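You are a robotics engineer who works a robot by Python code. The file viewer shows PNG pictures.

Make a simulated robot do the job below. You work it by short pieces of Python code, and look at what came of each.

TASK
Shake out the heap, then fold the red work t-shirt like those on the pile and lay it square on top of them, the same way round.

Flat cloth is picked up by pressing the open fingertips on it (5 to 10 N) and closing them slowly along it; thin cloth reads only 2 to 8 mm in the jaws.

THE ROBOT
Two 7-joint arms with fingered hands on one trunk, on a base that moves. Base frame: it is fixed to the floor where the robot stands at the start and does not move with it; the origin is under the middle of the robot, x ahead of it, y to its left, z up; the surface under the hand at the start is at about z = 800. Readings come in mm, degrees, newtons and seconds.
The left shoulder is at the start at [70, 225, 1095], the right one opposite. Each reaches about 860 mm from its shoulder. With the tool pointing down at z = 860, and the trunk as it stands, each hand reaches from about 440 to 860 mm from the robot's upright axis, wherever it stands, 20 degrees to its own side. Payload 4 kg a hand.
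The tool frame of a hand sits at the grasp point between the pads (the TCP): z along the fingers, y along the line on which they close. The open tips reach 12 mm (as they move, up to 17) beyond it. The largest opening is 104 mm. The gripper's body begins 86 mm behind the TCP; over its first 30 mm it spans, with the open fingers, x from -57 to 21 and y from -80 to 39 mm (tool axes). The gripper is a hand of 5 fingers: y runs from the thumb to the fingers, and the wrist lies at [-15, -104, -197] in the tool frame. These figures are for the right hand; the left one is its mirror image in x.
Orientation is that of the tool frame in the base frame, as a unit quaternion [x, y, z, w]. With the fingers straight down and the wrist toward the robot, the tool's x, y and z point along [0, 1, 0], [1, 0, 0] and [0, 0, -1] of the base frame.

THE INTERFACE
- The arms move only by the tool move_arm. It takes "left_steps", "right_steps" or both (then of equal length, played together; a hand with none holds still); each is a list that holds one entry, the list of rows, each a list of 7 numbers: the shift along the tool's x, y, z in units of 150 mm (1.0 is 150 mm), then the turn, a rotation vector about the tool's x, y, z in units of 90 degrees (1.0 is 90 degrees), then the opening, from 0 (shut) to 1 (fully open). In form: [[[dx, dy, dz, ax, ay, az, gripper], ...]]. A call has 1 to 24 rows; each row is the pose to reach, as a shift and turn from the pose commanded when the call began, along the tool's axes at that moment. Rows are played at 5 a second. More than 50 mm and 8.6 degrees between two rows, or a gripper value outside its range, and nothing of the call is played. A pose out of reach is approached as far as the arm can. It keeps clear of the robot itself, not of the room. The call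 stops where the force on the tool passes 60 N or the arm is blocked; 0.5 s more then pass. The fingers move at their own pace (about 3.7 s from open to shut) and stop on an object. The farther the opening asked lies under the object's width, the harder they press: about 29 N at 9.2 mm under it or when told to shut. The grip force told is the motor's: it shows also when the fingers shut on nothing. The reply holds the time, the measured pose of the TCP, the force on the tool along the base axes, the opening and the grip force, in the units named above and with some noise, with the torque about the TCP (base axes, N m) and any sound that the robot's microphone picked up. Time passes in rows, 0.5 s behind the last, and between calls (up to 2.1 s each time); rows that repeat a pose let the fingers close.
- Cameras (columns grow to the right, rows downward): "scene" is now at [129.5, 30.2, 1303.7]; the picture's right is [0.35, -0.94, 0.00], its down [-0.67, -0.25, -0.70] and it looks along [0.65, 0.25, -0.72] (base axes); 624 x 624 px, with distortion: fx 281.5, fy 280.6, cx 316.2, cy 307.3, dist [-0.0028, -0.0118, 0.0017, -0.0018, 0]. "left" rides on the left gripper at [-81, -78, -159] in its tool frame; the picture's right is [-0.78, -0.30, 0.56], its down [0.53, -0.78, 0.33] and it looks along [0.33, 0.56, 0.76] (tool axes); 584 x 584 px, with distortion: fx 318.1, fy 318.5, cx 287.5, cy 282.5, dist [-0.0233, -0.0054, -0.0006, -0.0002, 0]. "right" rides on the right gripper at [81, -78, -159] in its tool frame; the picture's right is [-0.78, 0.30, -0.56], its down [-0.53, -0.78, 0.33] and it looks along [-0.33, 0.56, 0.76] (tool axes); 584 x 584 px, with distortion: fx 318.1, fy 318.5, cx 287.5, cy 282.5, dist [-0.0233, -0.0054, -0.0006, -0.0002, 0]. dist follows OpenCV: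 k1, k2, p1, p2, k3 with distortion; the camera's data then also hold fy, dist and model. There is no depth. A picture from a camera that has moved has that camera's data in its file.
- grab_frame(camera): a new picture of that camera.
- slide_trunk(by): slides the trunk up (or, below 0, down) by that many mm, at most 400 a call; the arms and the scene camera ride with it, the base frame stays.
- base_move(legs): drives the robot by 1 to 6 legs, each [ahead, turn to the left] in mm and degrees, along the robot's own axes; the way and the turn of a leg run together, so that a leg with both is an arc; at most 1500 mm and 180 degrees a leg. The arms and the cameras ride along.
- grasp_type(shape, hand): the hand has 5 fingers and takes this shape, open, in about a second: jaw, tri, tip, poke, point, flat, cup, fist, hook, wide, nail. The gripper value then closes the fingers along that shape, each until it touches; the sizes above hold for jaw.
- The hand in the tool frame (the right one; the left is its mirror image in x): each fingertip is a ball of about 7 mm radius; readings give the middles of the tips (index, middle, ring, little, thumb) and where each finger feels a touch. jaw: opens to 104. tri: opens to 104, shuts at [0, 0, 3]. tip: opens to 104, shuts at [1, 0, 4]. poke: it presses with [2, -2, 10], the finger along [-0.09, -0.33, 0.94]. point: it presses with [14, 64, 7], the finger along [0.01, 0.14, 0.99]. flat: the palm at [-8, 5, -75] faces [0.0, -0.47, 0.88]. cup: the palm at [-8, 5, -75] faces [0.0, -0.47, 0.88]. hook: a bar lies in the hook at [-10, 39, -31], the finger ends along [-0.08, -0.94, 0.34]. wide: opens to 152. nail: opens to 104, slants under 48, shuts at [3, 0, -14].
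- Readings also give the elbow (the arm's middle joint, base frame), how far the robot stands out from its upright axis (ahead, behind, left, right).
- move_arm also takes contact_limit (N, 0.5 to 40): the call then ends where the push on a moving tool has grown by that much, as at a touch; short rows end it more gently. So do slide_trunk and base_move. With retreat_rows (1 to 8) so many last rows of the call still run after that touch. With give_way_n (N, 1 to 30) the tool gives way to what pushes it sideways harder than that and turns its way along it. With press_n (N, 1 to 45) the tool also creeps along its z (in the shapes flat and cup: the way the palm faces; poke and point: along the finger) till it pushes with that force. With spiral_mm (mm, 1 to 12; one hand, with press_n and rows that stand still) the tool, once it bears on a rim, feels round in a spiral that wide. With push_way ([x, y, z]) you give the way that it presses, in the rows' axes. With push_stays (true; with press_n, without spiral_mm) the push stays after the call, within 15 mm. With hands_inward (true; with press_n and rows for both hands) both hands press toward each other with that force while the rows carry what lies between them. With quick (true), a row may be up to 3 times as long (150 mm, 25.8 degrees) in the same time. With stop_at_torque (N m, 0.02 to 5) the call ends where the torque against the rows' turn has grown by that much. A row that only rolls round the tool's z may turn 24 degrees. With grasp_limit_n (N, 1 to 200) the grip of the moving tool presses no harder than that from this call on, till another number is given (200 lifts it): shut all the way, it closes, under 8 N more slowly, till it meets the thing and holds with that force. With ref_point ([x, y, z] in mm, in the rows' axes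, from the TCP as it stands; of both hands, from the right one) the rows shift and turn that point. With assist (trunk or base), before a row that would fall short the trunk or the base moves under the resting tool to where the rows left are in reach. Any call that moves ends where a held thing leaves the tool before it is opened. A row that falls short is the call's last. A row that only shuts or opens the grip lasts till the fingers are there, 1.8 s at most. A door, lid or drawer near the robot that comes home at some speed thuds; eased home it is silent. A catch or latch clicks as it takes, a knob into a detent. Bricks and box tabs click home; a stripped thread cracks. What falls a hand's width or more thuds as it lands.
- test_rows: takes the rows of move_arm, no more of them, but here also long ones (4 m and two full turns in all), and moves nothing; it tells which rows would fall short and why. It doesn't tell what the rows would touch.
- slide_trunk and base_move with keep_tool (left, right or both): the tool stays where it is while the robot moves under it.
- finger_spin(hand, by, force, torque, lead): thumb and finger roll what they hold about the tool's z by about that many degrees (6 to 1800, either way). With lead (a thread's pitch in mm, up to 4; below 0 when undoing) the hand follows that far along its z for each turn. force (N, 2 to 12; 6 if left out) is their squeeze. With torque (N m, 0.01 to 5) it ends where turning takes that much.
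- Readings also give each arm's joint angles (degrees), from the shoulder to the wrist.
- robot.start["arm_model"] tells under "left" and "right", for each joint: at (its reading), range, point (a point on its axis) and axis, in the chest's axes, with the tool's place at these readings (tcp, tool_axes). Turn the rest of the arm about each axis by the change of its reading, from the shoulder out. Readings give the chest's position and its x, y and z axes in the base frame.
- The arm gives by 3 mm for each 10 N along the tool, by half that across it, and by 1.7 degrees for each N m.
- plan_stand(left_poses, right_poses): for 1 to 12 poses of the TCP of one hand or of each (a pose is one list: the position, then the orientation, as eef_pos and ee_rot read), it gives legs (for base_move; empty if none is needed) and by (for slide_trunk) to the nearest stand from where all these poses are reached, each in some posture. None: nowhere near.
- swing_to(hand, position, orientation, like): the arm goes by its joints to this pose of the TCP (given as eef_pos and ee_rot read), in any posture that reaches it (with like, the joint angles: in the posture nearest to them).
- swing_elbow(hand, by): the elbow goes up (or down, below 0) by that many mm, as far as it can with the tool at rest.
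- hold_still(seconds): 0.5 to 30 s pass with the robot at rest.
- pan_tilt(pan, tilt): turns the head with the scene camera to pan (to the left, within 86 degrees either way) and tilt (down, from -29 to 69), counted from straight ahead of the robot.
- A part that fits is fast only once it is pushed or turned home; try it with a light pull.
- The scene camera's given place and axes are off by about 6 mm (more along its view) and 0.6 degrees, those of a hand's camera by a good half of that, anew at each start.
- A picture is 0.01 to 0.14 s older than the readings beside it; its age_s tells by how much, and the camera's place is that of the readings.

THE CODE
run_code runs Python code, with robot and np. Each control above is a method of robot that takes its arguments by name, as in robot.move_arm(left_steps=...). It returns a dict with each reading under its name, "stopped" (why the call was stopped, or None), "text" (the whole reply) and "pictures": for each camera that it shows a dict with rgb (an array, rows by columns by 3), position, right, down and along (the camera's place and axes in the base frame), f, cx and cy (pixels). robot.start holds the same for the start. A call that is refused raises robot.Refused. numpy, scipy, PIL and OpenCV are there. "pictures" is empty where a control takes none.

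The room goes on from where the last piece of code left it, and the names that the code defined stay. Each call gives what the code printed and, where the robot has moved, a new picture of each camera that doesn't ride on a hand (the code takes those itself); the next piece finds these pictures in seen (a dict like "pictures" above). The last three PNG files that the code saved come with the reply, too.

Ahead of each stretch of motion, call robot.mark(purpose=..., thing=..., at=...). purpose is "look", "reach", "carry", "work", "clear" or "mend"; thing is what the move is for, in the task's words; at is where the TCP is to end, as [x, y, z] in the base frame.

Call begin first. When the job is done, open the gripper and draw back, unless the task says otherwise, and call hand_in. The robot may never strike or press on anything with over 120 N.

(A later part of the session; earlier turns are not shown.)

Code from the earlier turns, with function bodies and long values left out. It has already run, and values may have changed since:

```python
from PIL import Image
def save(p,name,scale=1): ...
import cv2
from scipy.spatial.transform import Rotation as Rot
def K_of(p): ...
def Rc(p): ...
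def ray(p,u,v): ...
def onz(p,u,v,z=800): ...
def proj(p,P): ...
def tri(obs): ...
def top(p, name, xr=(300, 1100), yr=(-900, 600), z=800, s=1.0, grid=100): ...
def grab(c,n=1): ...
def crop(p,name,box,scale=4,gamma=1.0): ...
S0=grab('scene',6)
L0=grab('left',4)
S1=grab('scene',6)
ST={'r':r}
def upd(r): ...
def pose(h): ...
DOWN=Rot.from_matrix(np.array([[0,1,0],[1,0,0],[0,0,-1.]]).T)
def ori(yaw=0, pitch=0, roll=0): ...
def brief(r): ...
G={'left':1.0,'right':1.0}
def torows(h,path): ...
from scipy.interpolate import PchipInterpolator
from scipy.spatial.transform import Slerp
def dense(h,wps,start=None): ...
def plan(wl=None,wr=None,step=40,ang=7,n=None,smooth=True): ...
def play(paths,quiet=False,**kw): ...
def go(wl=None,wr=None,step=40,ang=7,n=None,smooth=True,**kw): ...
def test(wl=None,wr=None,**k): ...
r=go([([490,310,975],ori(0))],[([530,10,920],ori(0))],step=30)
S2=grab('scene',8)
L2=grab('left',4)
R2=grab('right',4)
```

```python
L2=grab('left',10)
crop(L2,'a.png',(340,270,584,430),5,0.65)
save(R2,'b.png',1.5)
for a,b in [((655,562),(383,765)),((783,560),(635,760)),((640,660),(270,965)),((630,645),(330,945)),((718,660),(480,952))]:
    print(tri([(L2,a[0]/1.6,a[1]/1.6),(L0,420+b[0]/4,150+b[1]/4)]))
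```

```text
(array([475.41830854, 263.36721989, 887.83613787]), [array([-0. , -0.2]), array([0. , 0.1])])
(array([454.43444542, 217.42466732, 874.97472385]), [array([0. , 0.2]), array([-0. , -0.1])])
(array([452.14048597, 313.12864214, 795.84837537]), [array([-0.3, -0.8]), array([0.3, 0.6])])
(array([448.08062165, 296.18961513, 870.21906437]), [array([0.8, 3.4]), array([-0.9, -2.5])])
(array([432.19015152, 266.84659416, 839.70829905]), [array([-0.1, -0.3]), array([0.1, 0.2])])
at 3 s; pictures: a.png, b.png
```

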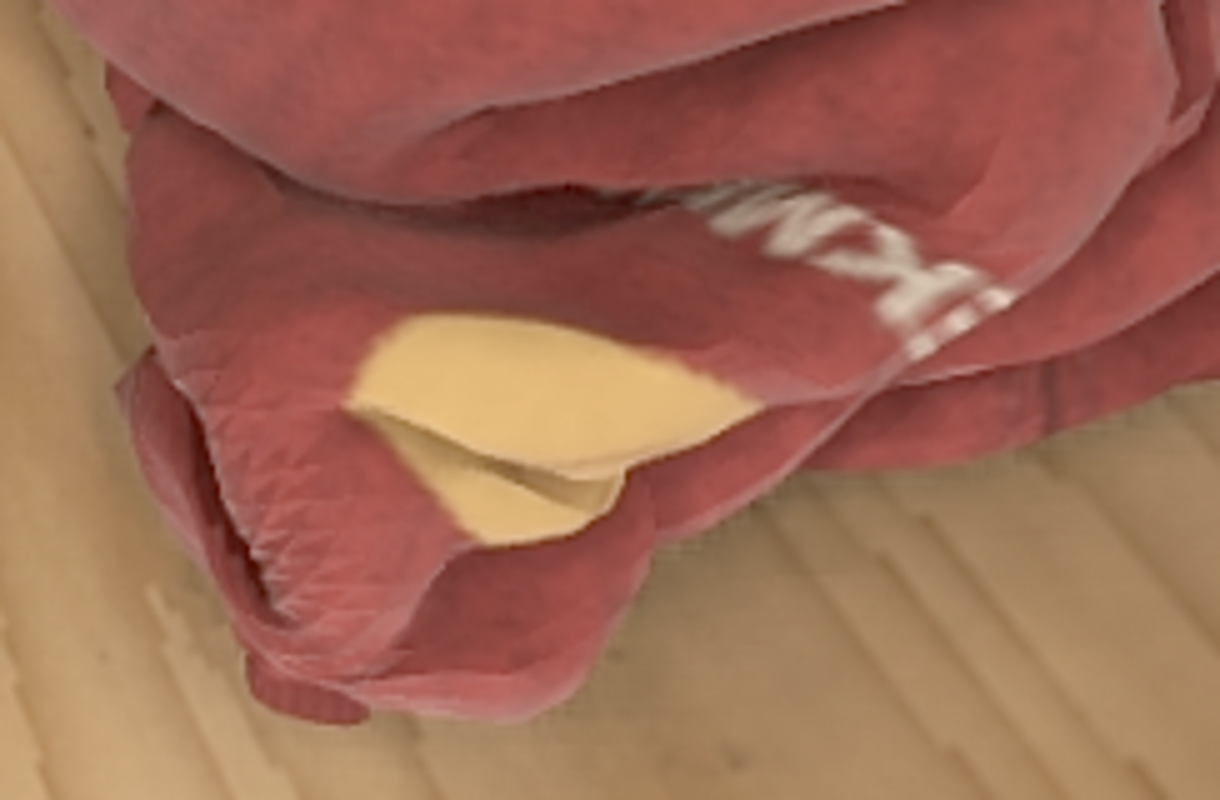

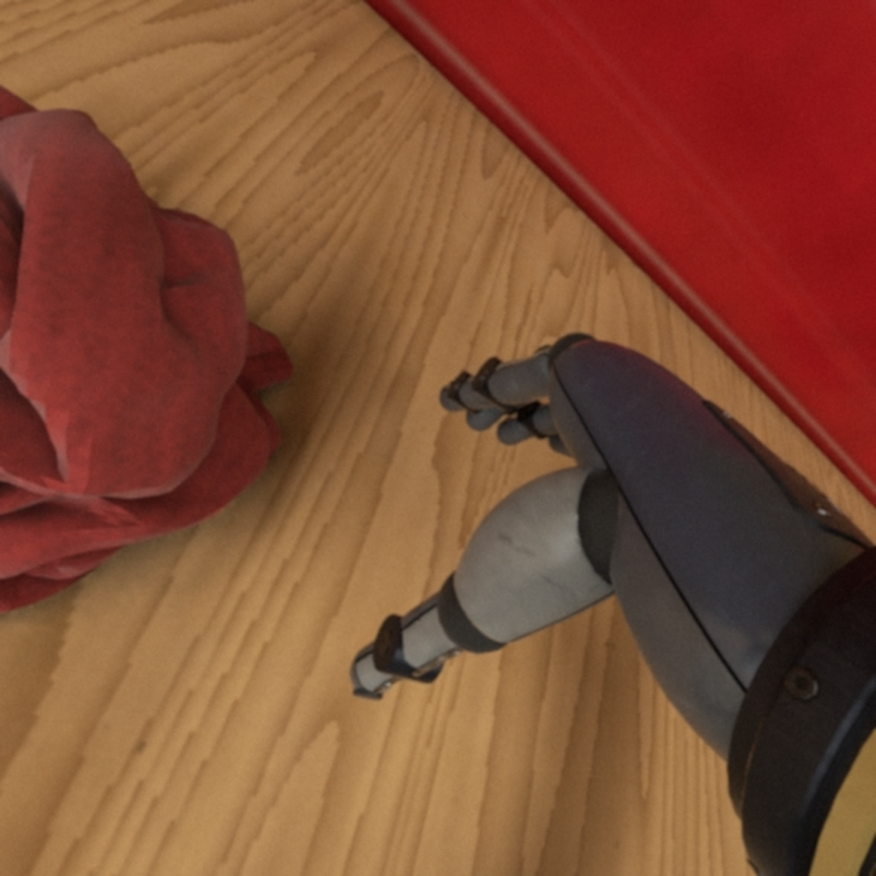

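```python
robot.mark(purpose='look',thing='the heap',at=[490,310,975])
upd(robot.pan_tilt(pan=12,tilt=42))
wl=[([470,296,915],ori(-60),0.8),([467,293,850],ori(-60),0.8)]
test(wl)
robot.mark(purpose='reach',thing='the heap',at=[467,293,850])
r=go(wl,step=25)
L3=grab('left',3);save(L3,'a.png',1.5)
```

```text
11 rows; every row is in reach
left fingertips at the last pose, as now bent (base frame): [[490.0, 240.0, 847.0], [506.0, 247.0, 846.0], [521.0, 255.0, 850.0], [532.0, 265.0, 869.0], [437.0, 344.0, 848.0]]
t 7.7 stopped: None
left [467.1, 293.4, 850.4] z [ 0. -0. -1.] y [ 0.5  -0.87  0.  ] F [-0.8, 0.2, -0.1] open 87.0 gf 0.0 elbow [155.0, 541.0, 1048.0] q [54.5, 75.9, -57.8, 110.7, 100.6, -58.2, -33.1]
right [530.4, 10.3, 920.1] z [-0.  0. -1.] y [ 1. -0. -0.] F [0.5, -0.9, 1.8] open 103.8 gf 0.1 elbow [389.0, -311.0, 1079.0] q [86.6, 18.5, -82.3, 105.6, -128.3, 93.9, -96.9]
base [2.9, 2.8, -0.0] chest [0.2, 0.2, 1095.2] out [610.0, 270.0, 610.0, 370.0]
  > left joints allow a turn about the tool's z of: [160.0, -170.0]
at 8 s; pictures: scene, a.png
```

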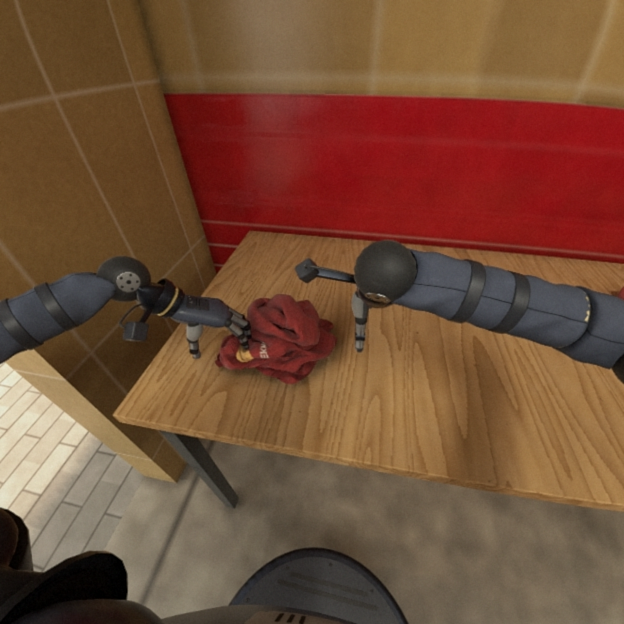

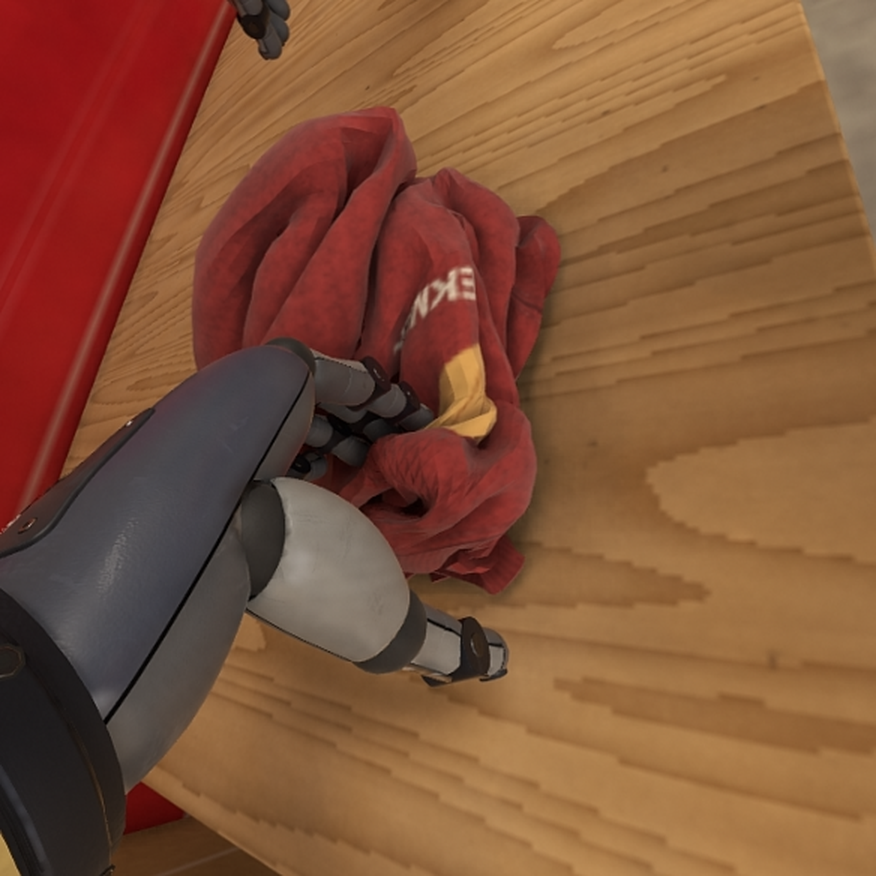

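```python
def hold(h,g,n=1,**kw):
    hs=[h] if h!='both' else ['left','right']
    a={x+'_steps':[[[0,0,0,0,0,0,g]]*n] for x in hs}
    r=upd(robot.move_arm(**a,**kw))
    for x in hs: G[x]=g
    return r
R=ori(-60)
r=play({'left':[([466,295,838],R,0.6)]+[([466,295,838],R,0.0)]*3})
L3=grab('left',3);save(L3,'a.png',1.5)
```

```text
t 12.3 stopped: None
left [465.6, 294.2, 837.9] z [ 0.  0. -1.] y [ 0.5  -0.87  0.  ] F [0.6, -0.5, 0.4] open 0.0 gf 29.3 elbow [153.0, 541.0, 1045.0] q [53.0, 76.0, -58.4, 110.6, 100.1, -56.5, -34.0]
right [530.4, 10.1, 920.1] z [-0.  0. -1.] y [ 1. -0. -0.] F [0.5, -1.0, 1.8] open 103.8 gf 0.0 elbow [389.0, -311.0, 1079.0] q [86.6, 18.5, -82.3, 105.6, -128.3, 93.9, -96.9]
base [2.9, 2.8, -0.0] chest [0.2, 0.1, 1095.1] out [610.0, 270.0, 610.0, 370.0]
  > left_mean force: [0.56, -0.41, 0.28]
  > right_mean force: [0.5, -0.93, 1.83]
  > left joints allow a turn about the tool's z of: [160.0, -170.0]
at 12 s; pictures: scene, a.png
```

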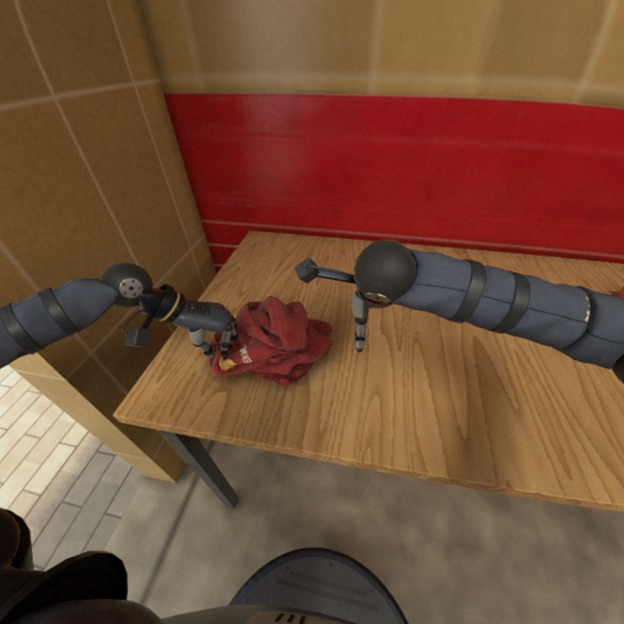

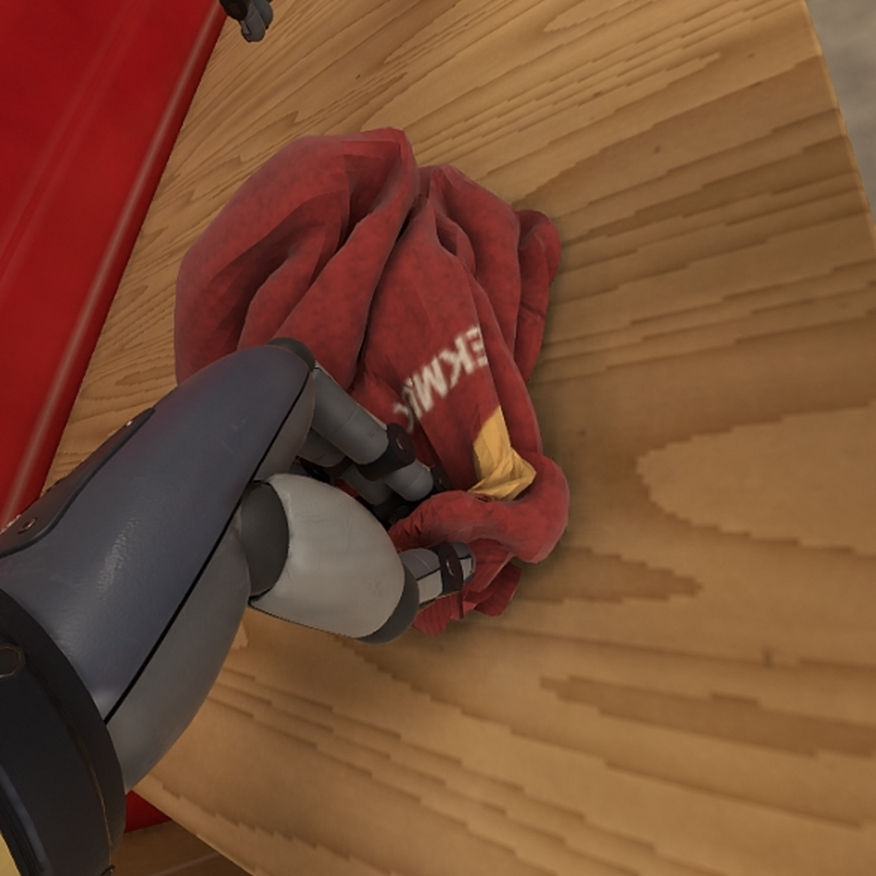

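```python
robot.mark(purpose='work',thing='shake out the heap',at=[540,220,1120])
r=go([([475,285,920],ori(-60)),([540,220,1120],ori(-50,25))],[([525,-60,940],ori(0)),([510,-250,1000],ori(0,15))],step=35)
L3=grab('left',2);save(L3,'a.png',1.3)
```

```text
t 15.4 stopped: None
left [540.7, 219.9, 1119.3] z [ 0.27 -0.32 -0.91] y [ 0.59 -0.69  0.42] F [0.5, 0.4, -0.5] open 0.0 gf 29.7 elbow [228.0, 515.0, 1080.0] q [80.1, 63.9, -47.2, 104.2, 104.3, -62.7, -9.1]
right [510.2, -250.3, 999.3] z [ 0.26 -0.   -0.96] y [0.96 0.   0.26] F [-1.0, -0.3, 0.4] open 103.8 gf 0.1 elbow [203.0, -527.0, 1095.0] q [88.0, 69.5, -72.9, 132.0, -126.8, 77.0, -116.2]
base [2.9, 2.8, -0.0] chest [0.2, 0.2, 1094.0] out [600.0, 270.0, 590.0, 600.0]
  > left joints allow a turn about the tool's z of: [150.0, -200.0]
  > right joints allow a turn about the tool's z of: [310.0, -40.0]
at 16 s; pictures: scene, a.png
```

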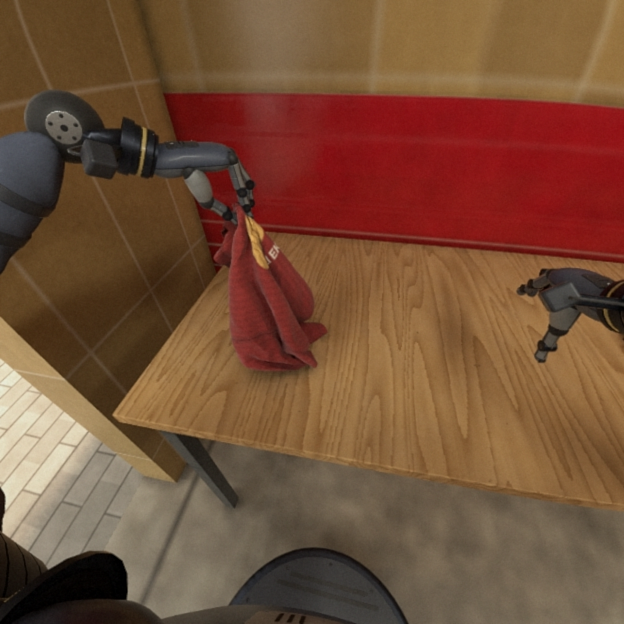

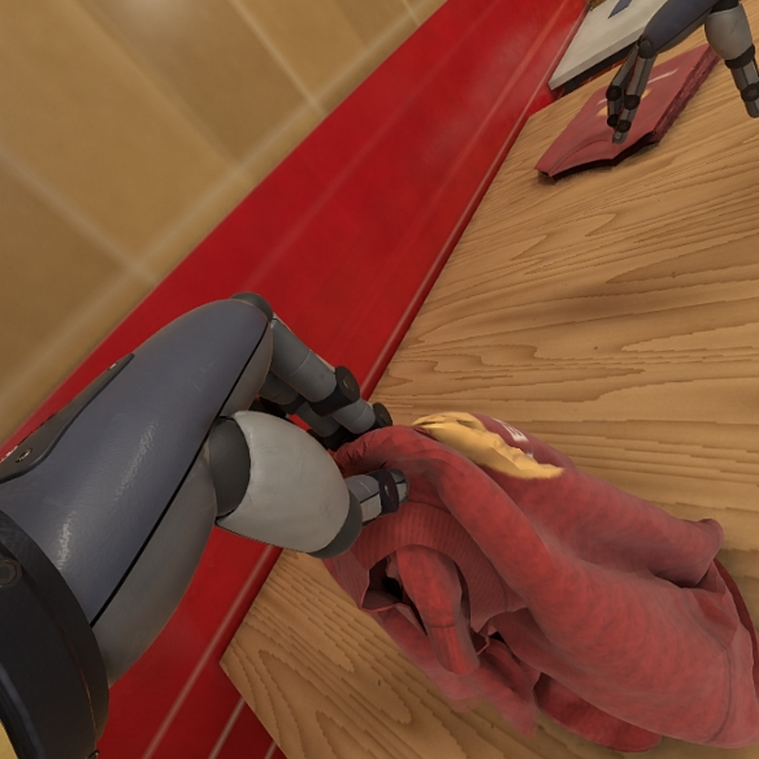

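```python
robot.mark(purpose='work',thing='shake out the heap',at=[560,100,1480])
r=upd(robot.slide_trunk(by=250))
wl=[([560,100,1470],ori(-55,30))]
test(wl)
r=go(wl,step=35)
S3=grab('scene',3);L3=grab('left',2);R3=grab('right',2)
save(L3,'a.png',1.3);save(S3,'b.png',1.8)
```

```text
4 rows; every row is in reach
left fingertips at the last pose, as now bent (base frame): [[557.0, 94.0, 1469.0], [573.0, 103.0, 1468.0], [584.0, 115.0, 1471.0], [611.0, 104.0, 1501.0], [554.0, 112.0, 1461.0]]
t 20.8 stopped: None
left [559.9, 100.4, 1471.6] z [ 0.29 -0.41 -0.86] y [ 0.5  -0.71  0.5 ] F [1.8, 0.7, -1.7] open 0.0 gf 29.5 elbow [318.0, 440.0, 1379.0] q [95.2, 43.4, -50.6, 94.2, 98.2, -65.2, 0.6]
right [510.1, -251.1, 1249.7] z [ 0.27  0.   -0.96] y [0.96 0.   0.27] F [0.7, -0.3, -0.6] open 103.8 gf 0.0 elbow [202.0, -528.0, 1347.0] q [88.9, 69.8, -73.8, 132.0, -126.6, 76.7, -116.1]
base [2.9, 2.8, -0.0] chest [0.4, 0.3, 1344.1] out [620.0, 270.0, 520.0, 600.0]
  > left joints allow a turn about the tool's z of: [90.0, -190.0]
at 21 s; pictures: scene, a.png, b.png
```

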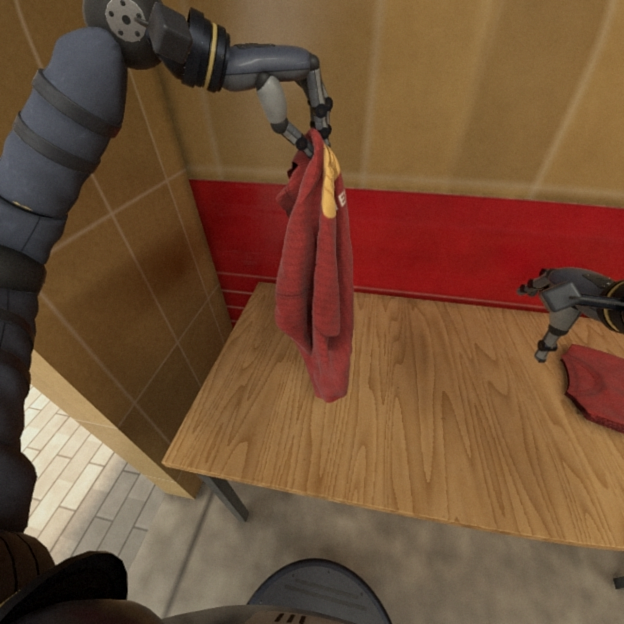

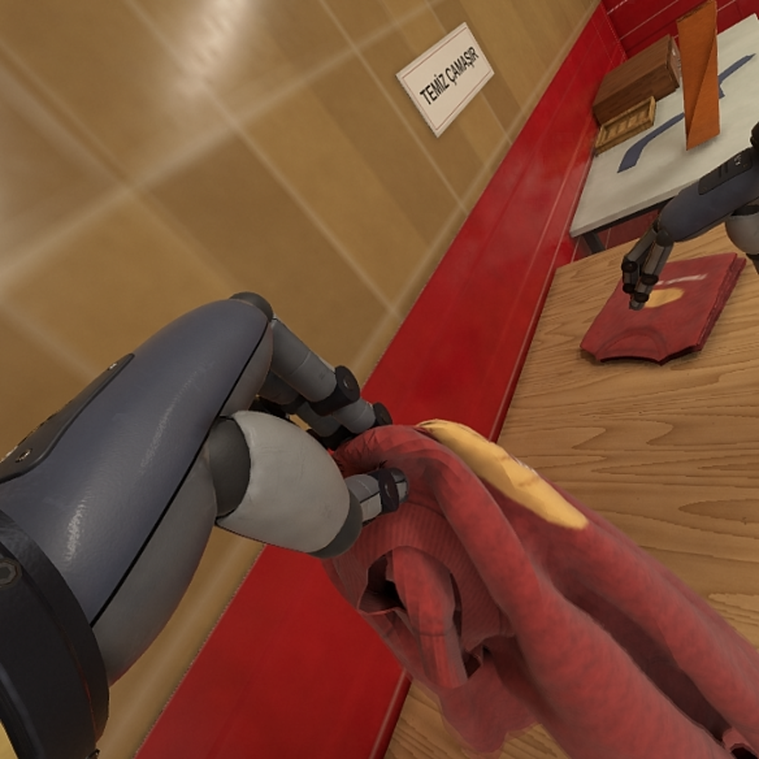

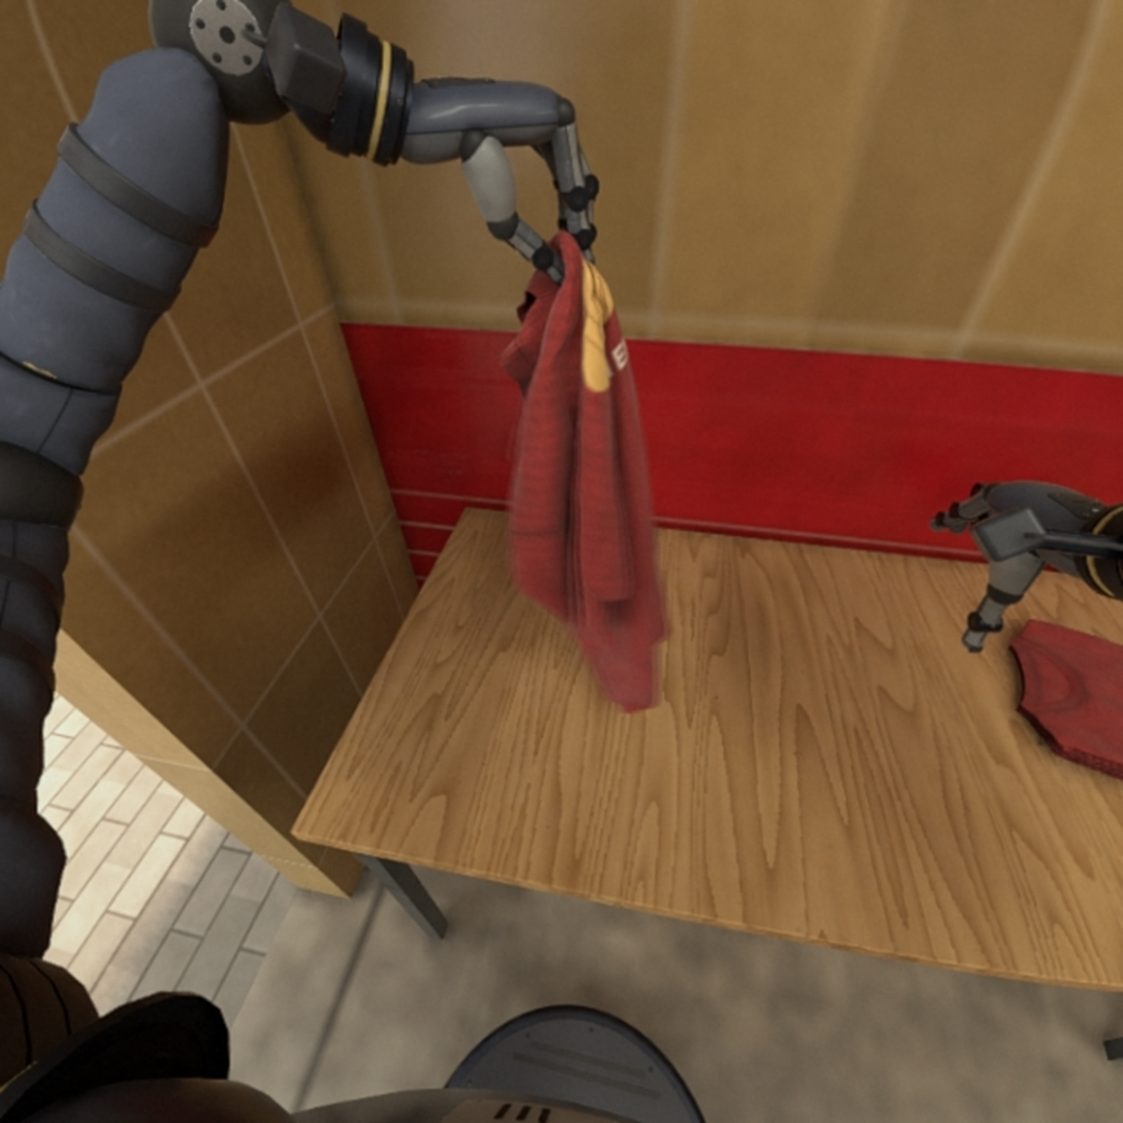

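```python
S3=grab('scene',6);L3=grab('left',6);R3=grab('right',4)
crop(S3,'a.png',(240,110,400,420),4,0.7)
crop(L3,'b.png',(230,290,584,584),3.3,0.7)
crop(L3,'c.png',(430,170,584,300),7,0.8)
print(S3['position'])
for uv in [(335,400),(278,325),(335,335)]:
    d=ray(S3,*uv);o=S3['position'];t=(560-o[0])/d[0];print(o+t*d)
```

```text
[ 136.4   18.4 1558.4]
[560.          53.82599631 817.83837215]
[ 560.          198.75032489 1095.46253879]
[ 560.           66.34415061 1091.87544567]
at 26 s; pictures: a.png, b.png, c.png
```

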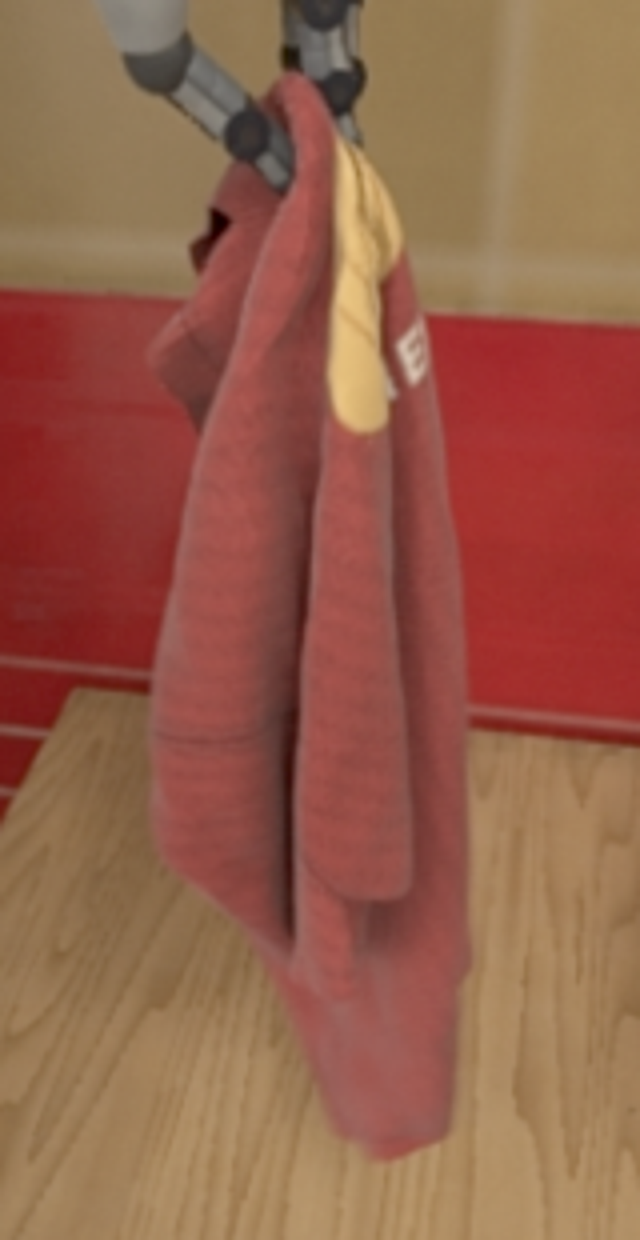

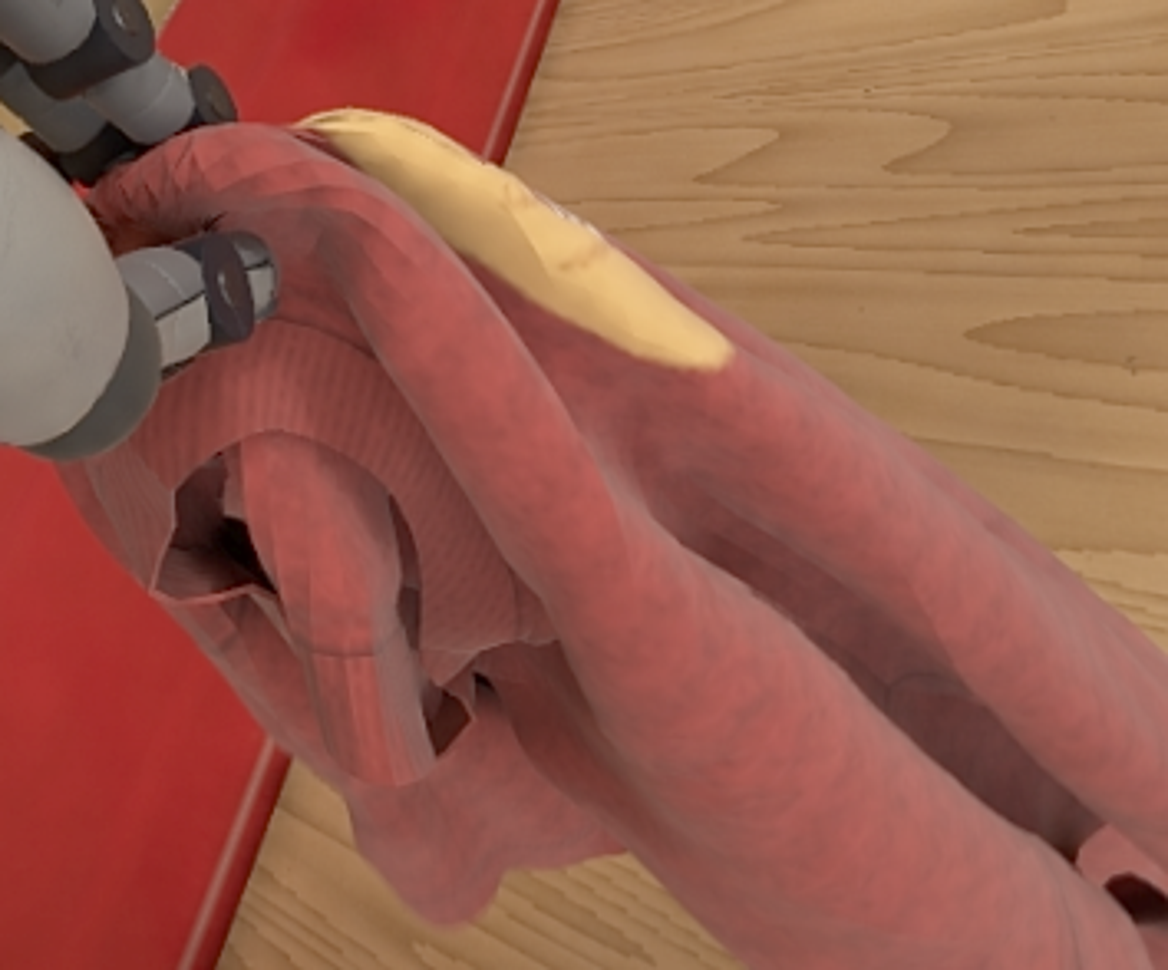

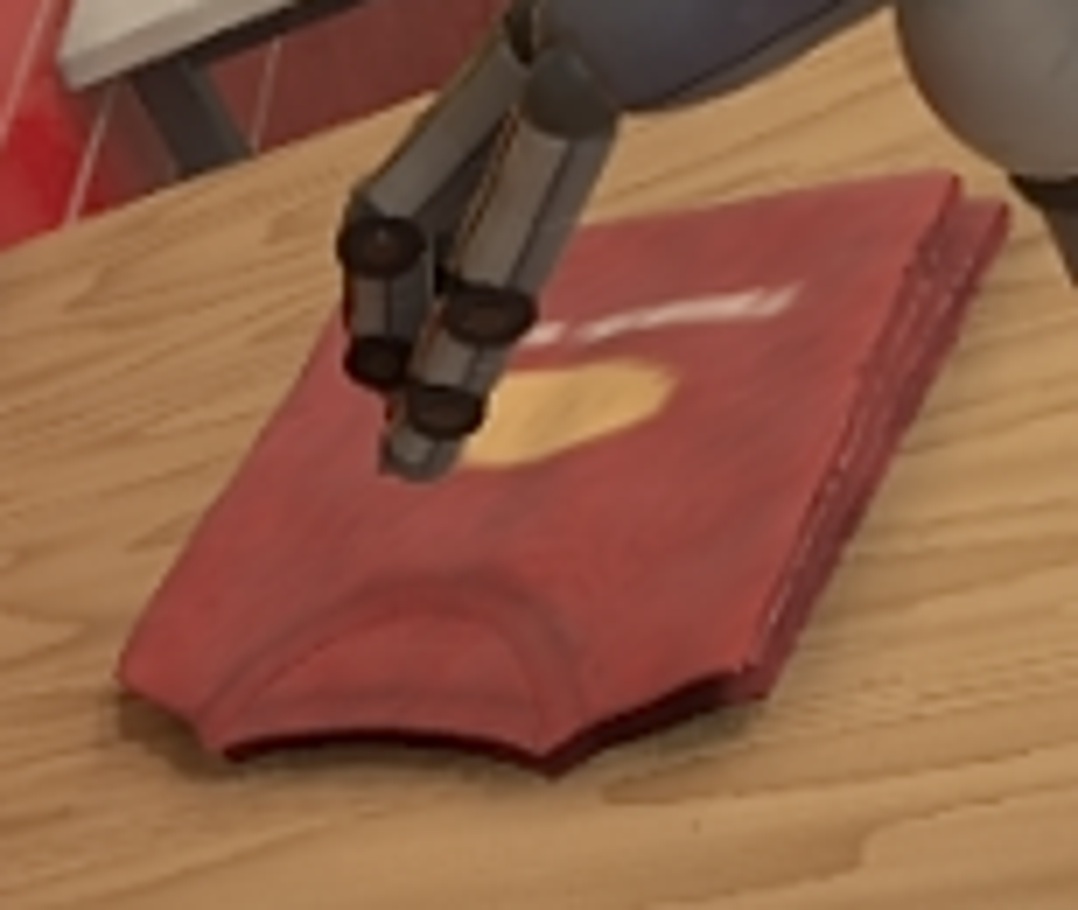

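```python
wl=[([600,80,1490],ori(15,20))]
test(wl)
robot.mark(purpose='work',thing='shake out the t-shirt',at=[600,80,1490])
r=go(wl,ang=6)
```

```text
11 rows; every row is in reach
left fingertips at the last pose, as now bent (base frame): [[605.0, 76.0, 1487.0], [602.0, 93.0, 1485.0], [595.0, 108.0, 1489.0], [620.0, 130.0, 1514.0], [586.0, 78.0, 1482.0]]
t 29.3 stopped: None
left [599.6, 80.5, 1489.8] z [ 0.33  0.09 -0.94] y [0.91 0.24 0.34] F [1.6, 0.3, -2.4] open 0.0 gf 29.4 elbow [349.0, 314.0, 1498.0] q [117.6, 18.9, -73.8, 84.6, 56.4, -104.1, 68.3]
right [509.9, -250.8, 1249.7] z [ 0.26 -0.   -0.96] y [0.96 0.   0.26] F [0.4, -0.4, 0.3] open 103.8 gf 0.0 elbow [202.0, -528.0, 1348.0] q [88.8, 69.8, -73.9, 132.1, -126.8, 76.6, -116.0]
base [2.9, 2.8, -0.0] chest [0.2, 0.5, 1344.9] out [630.0, 270.0, 390.0, 600.0]
  > left joints allow a turn about the tool's z of: [130.0, -80.0]
at 29 s; pictures: scene
```

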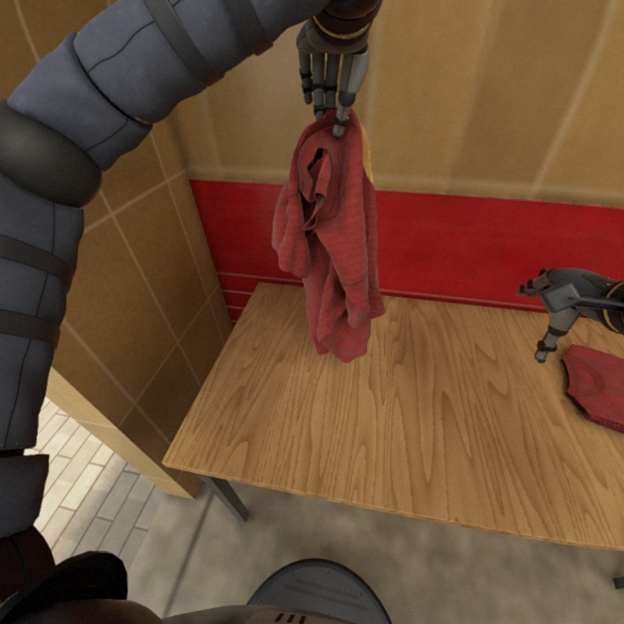

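```python
S4=grab('scene',6);L4=grab('left',4)
crop(S4,'a.png',(250,90,420,410),4,0.7)
save(L4,'b.png',1.6)
```

```text
at 32 s; pictures: a.png, b.png
```

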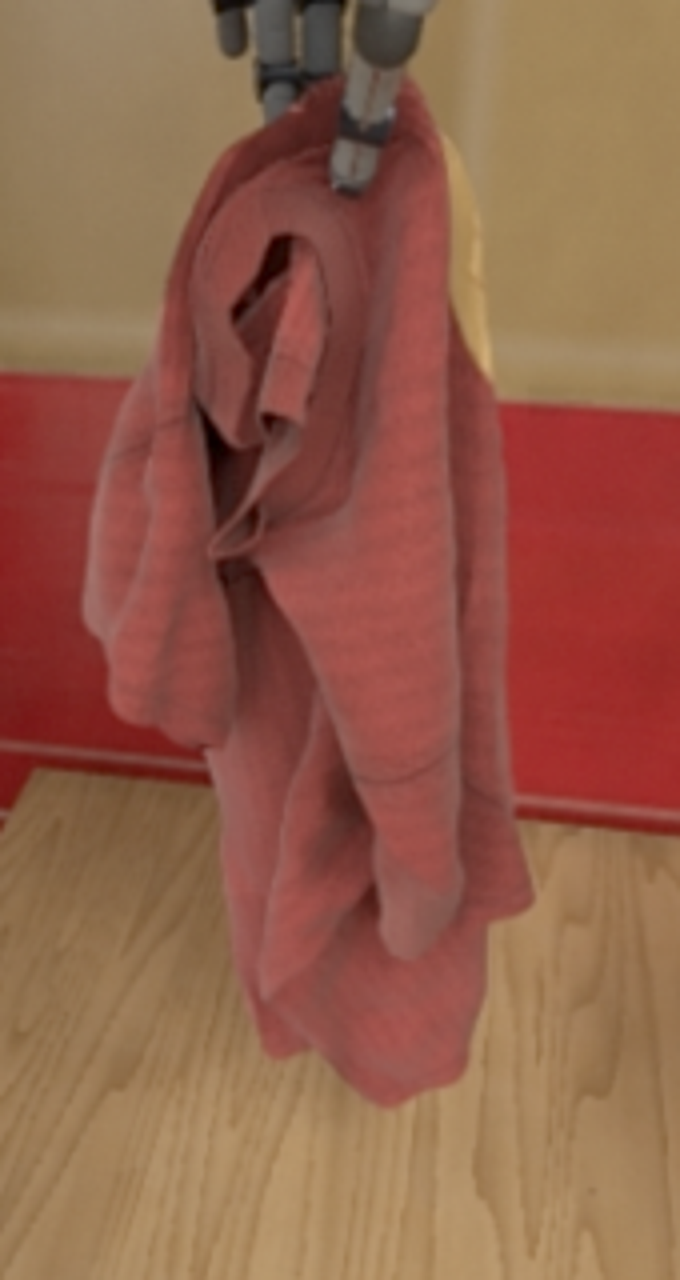

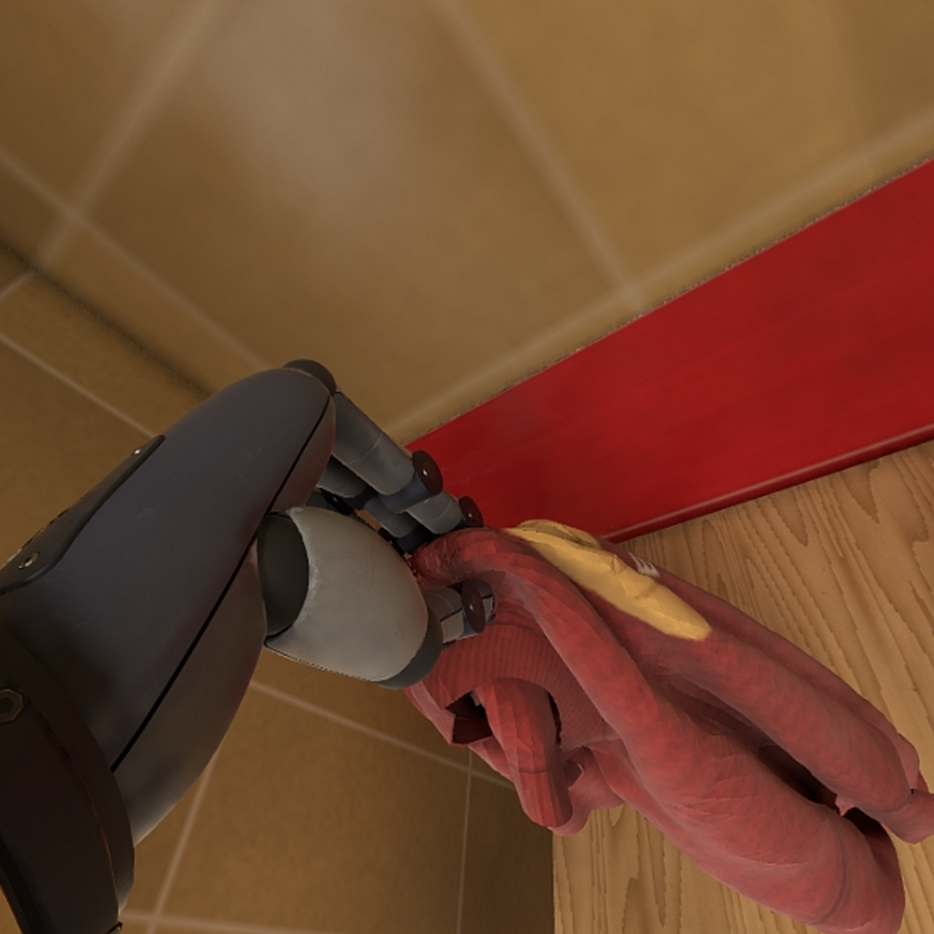

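```python
S4=grab('scene',8);L4=grab('left',6)
def gcrop(p,name,box,scale=4,gamma=0.7,step=10,pts=None):
    a=(255*(p['rgb']/255.)**gamma).astype(np.uint8)
    im=np.array(Image.fromarray(a).crop(box).resize((int((box[2]-box[0])*scale),int((box[3]-box[1])*scale)),Image.BICUBIC))
    for u in range(int(np.ceil(box[0]/step))*step,box[2],step):
        x=int((u-box[0]+.5)*scale);cv2.line(im,(x,0),(x,8),(255,255,255),1)
        if u%(2*step)==0: cv2.putText(im,str(u),(x-12,22),0,0.4,(255,255,255),1)
    for v in range(int(np.ceil(box[1]/step))*step,box[3],step):
        y=int((v-box[1]+.5)*scale);cv2.line(im,(0,y),(8,y),(255,255,255),1)
        if v%(2*step)==0: cv2.putText(im,str(v),(10,y+4),0,0.4,(255,255,255),1)
    if pts is not None:
        for i,q in enumerate(proj(p,pts)):
            c=(int((q[0]-box[0]+.5)*scale),int((q[1]-box[1]+.5)*scale));cv2.circle(im,c,4,(0,255,255),1);cv2.putText(im,str(i),(c[0]+5,c[1]),0,0.45,(0,255,255),1)
    Image.fromarray(im).save(name)
gcrop(S4,'a.png',(260,150,400,370),5)
gcrop(L4,'b.png',(300,380,584,584),4)
print(L4['position'],S4['position'])
```

```text
[ 497.3  -31.9 1610.2] [ 136.5   18.3 1559.3]
at 32 s; pictures: a.png, b.png
```

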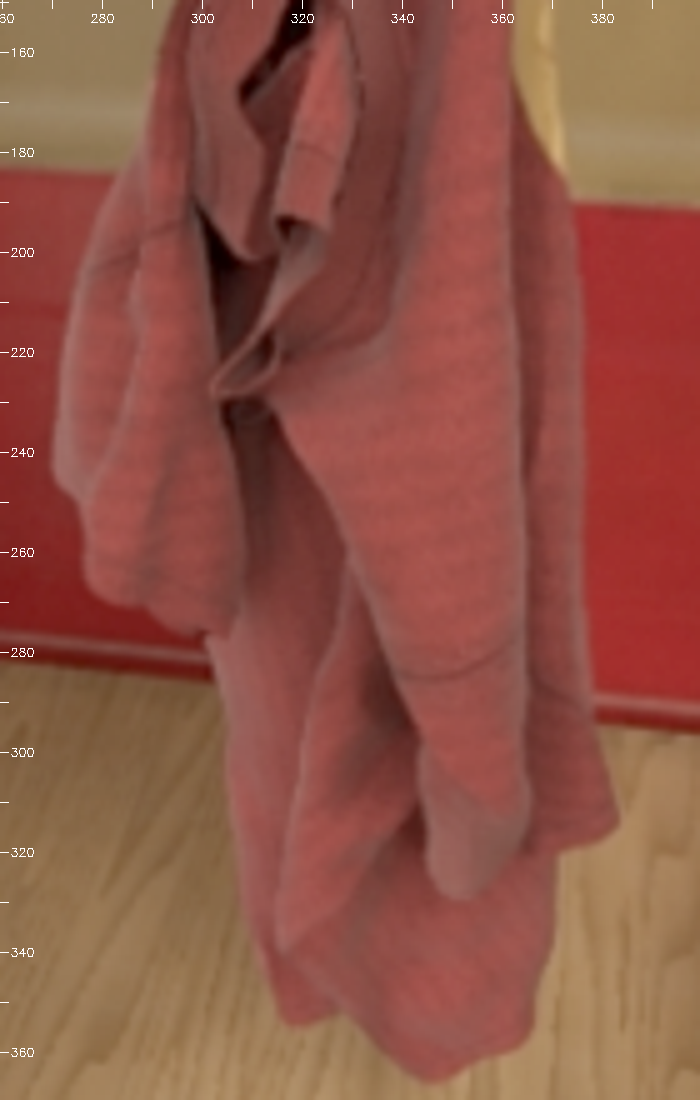

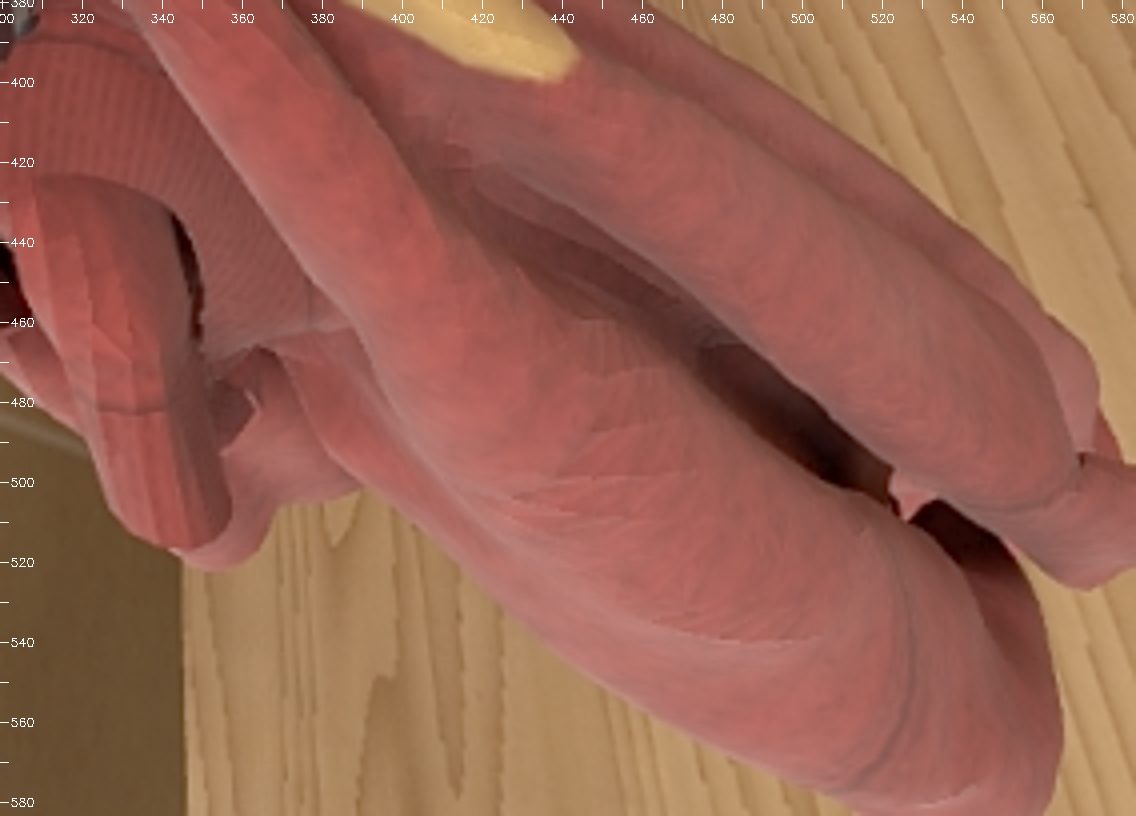

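```python
def curve_match(pa,A,pb,B):
    B=np.array(B,float);t=np.linspace(0,len(B)-1,200)
    Bd=np.stack([np.interp(t,np.arange(len(B)),B[:,k]) for k in range(2)],1)
    for a in A:
        best=min(((np.abs(np.array(e)).sum(),X,b) for b in Bd for X,e in [tri([(pa,*a),(pb,*b)])]),key=lambda x:x[0])
        print(a,'->',best[2].round(),best[1].round(),'err',round(best[0],1))
curve_match(S4,[(339,284),(345,285),(352,284),(358,281),(363,276)],L4,[(509,578),(518,569),(525,555),(527,540),(525,525),(519,510)])
print('collar back',tri([(S4,321,179.5),(L4,332,483)]))
print('neck pt',tri([(S4,314,227),(L4,364,466)]))
curve_match(S4,[(368,286),(376,290)],L4,[(540,505),(555,507),(565,502),(570,493)])
```

```text
(339, 284) -> [509. 578.] [ 506.   48. 1274.] err 28.6
(345, 285) -> [509. 578.] [ 506.   43. 1275.] err 16.7
(352, 284) -> [509. 578.] [ 506.   36. 1280.] err 3.8
(358, 281) -> [515. 572.] [ 509.   29. 1286.] err 0.0
(363, 276) -> [522. 562.] [ 515.   22. 1293.] err 0.1
collar back (array([ 538.68196513,   93.89355482, 1427.50395896]), [array([2.5, 2. ]), array([-7.3, -0.9])])
neck pt (array([ 569.06785936,  114.2173077 , 1342.0246802 ]), [array([0.3, 0.2]), array([-0.7, -0.1])])
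(368, 286) -> [540. 505.] [ 556.    9. 1242.] err 5.2
(376, 290) -> [556. 506.] [ 555.   -4. 1237.] err 0.0
at 32 s; pictures: none, as the robot has not moved
```

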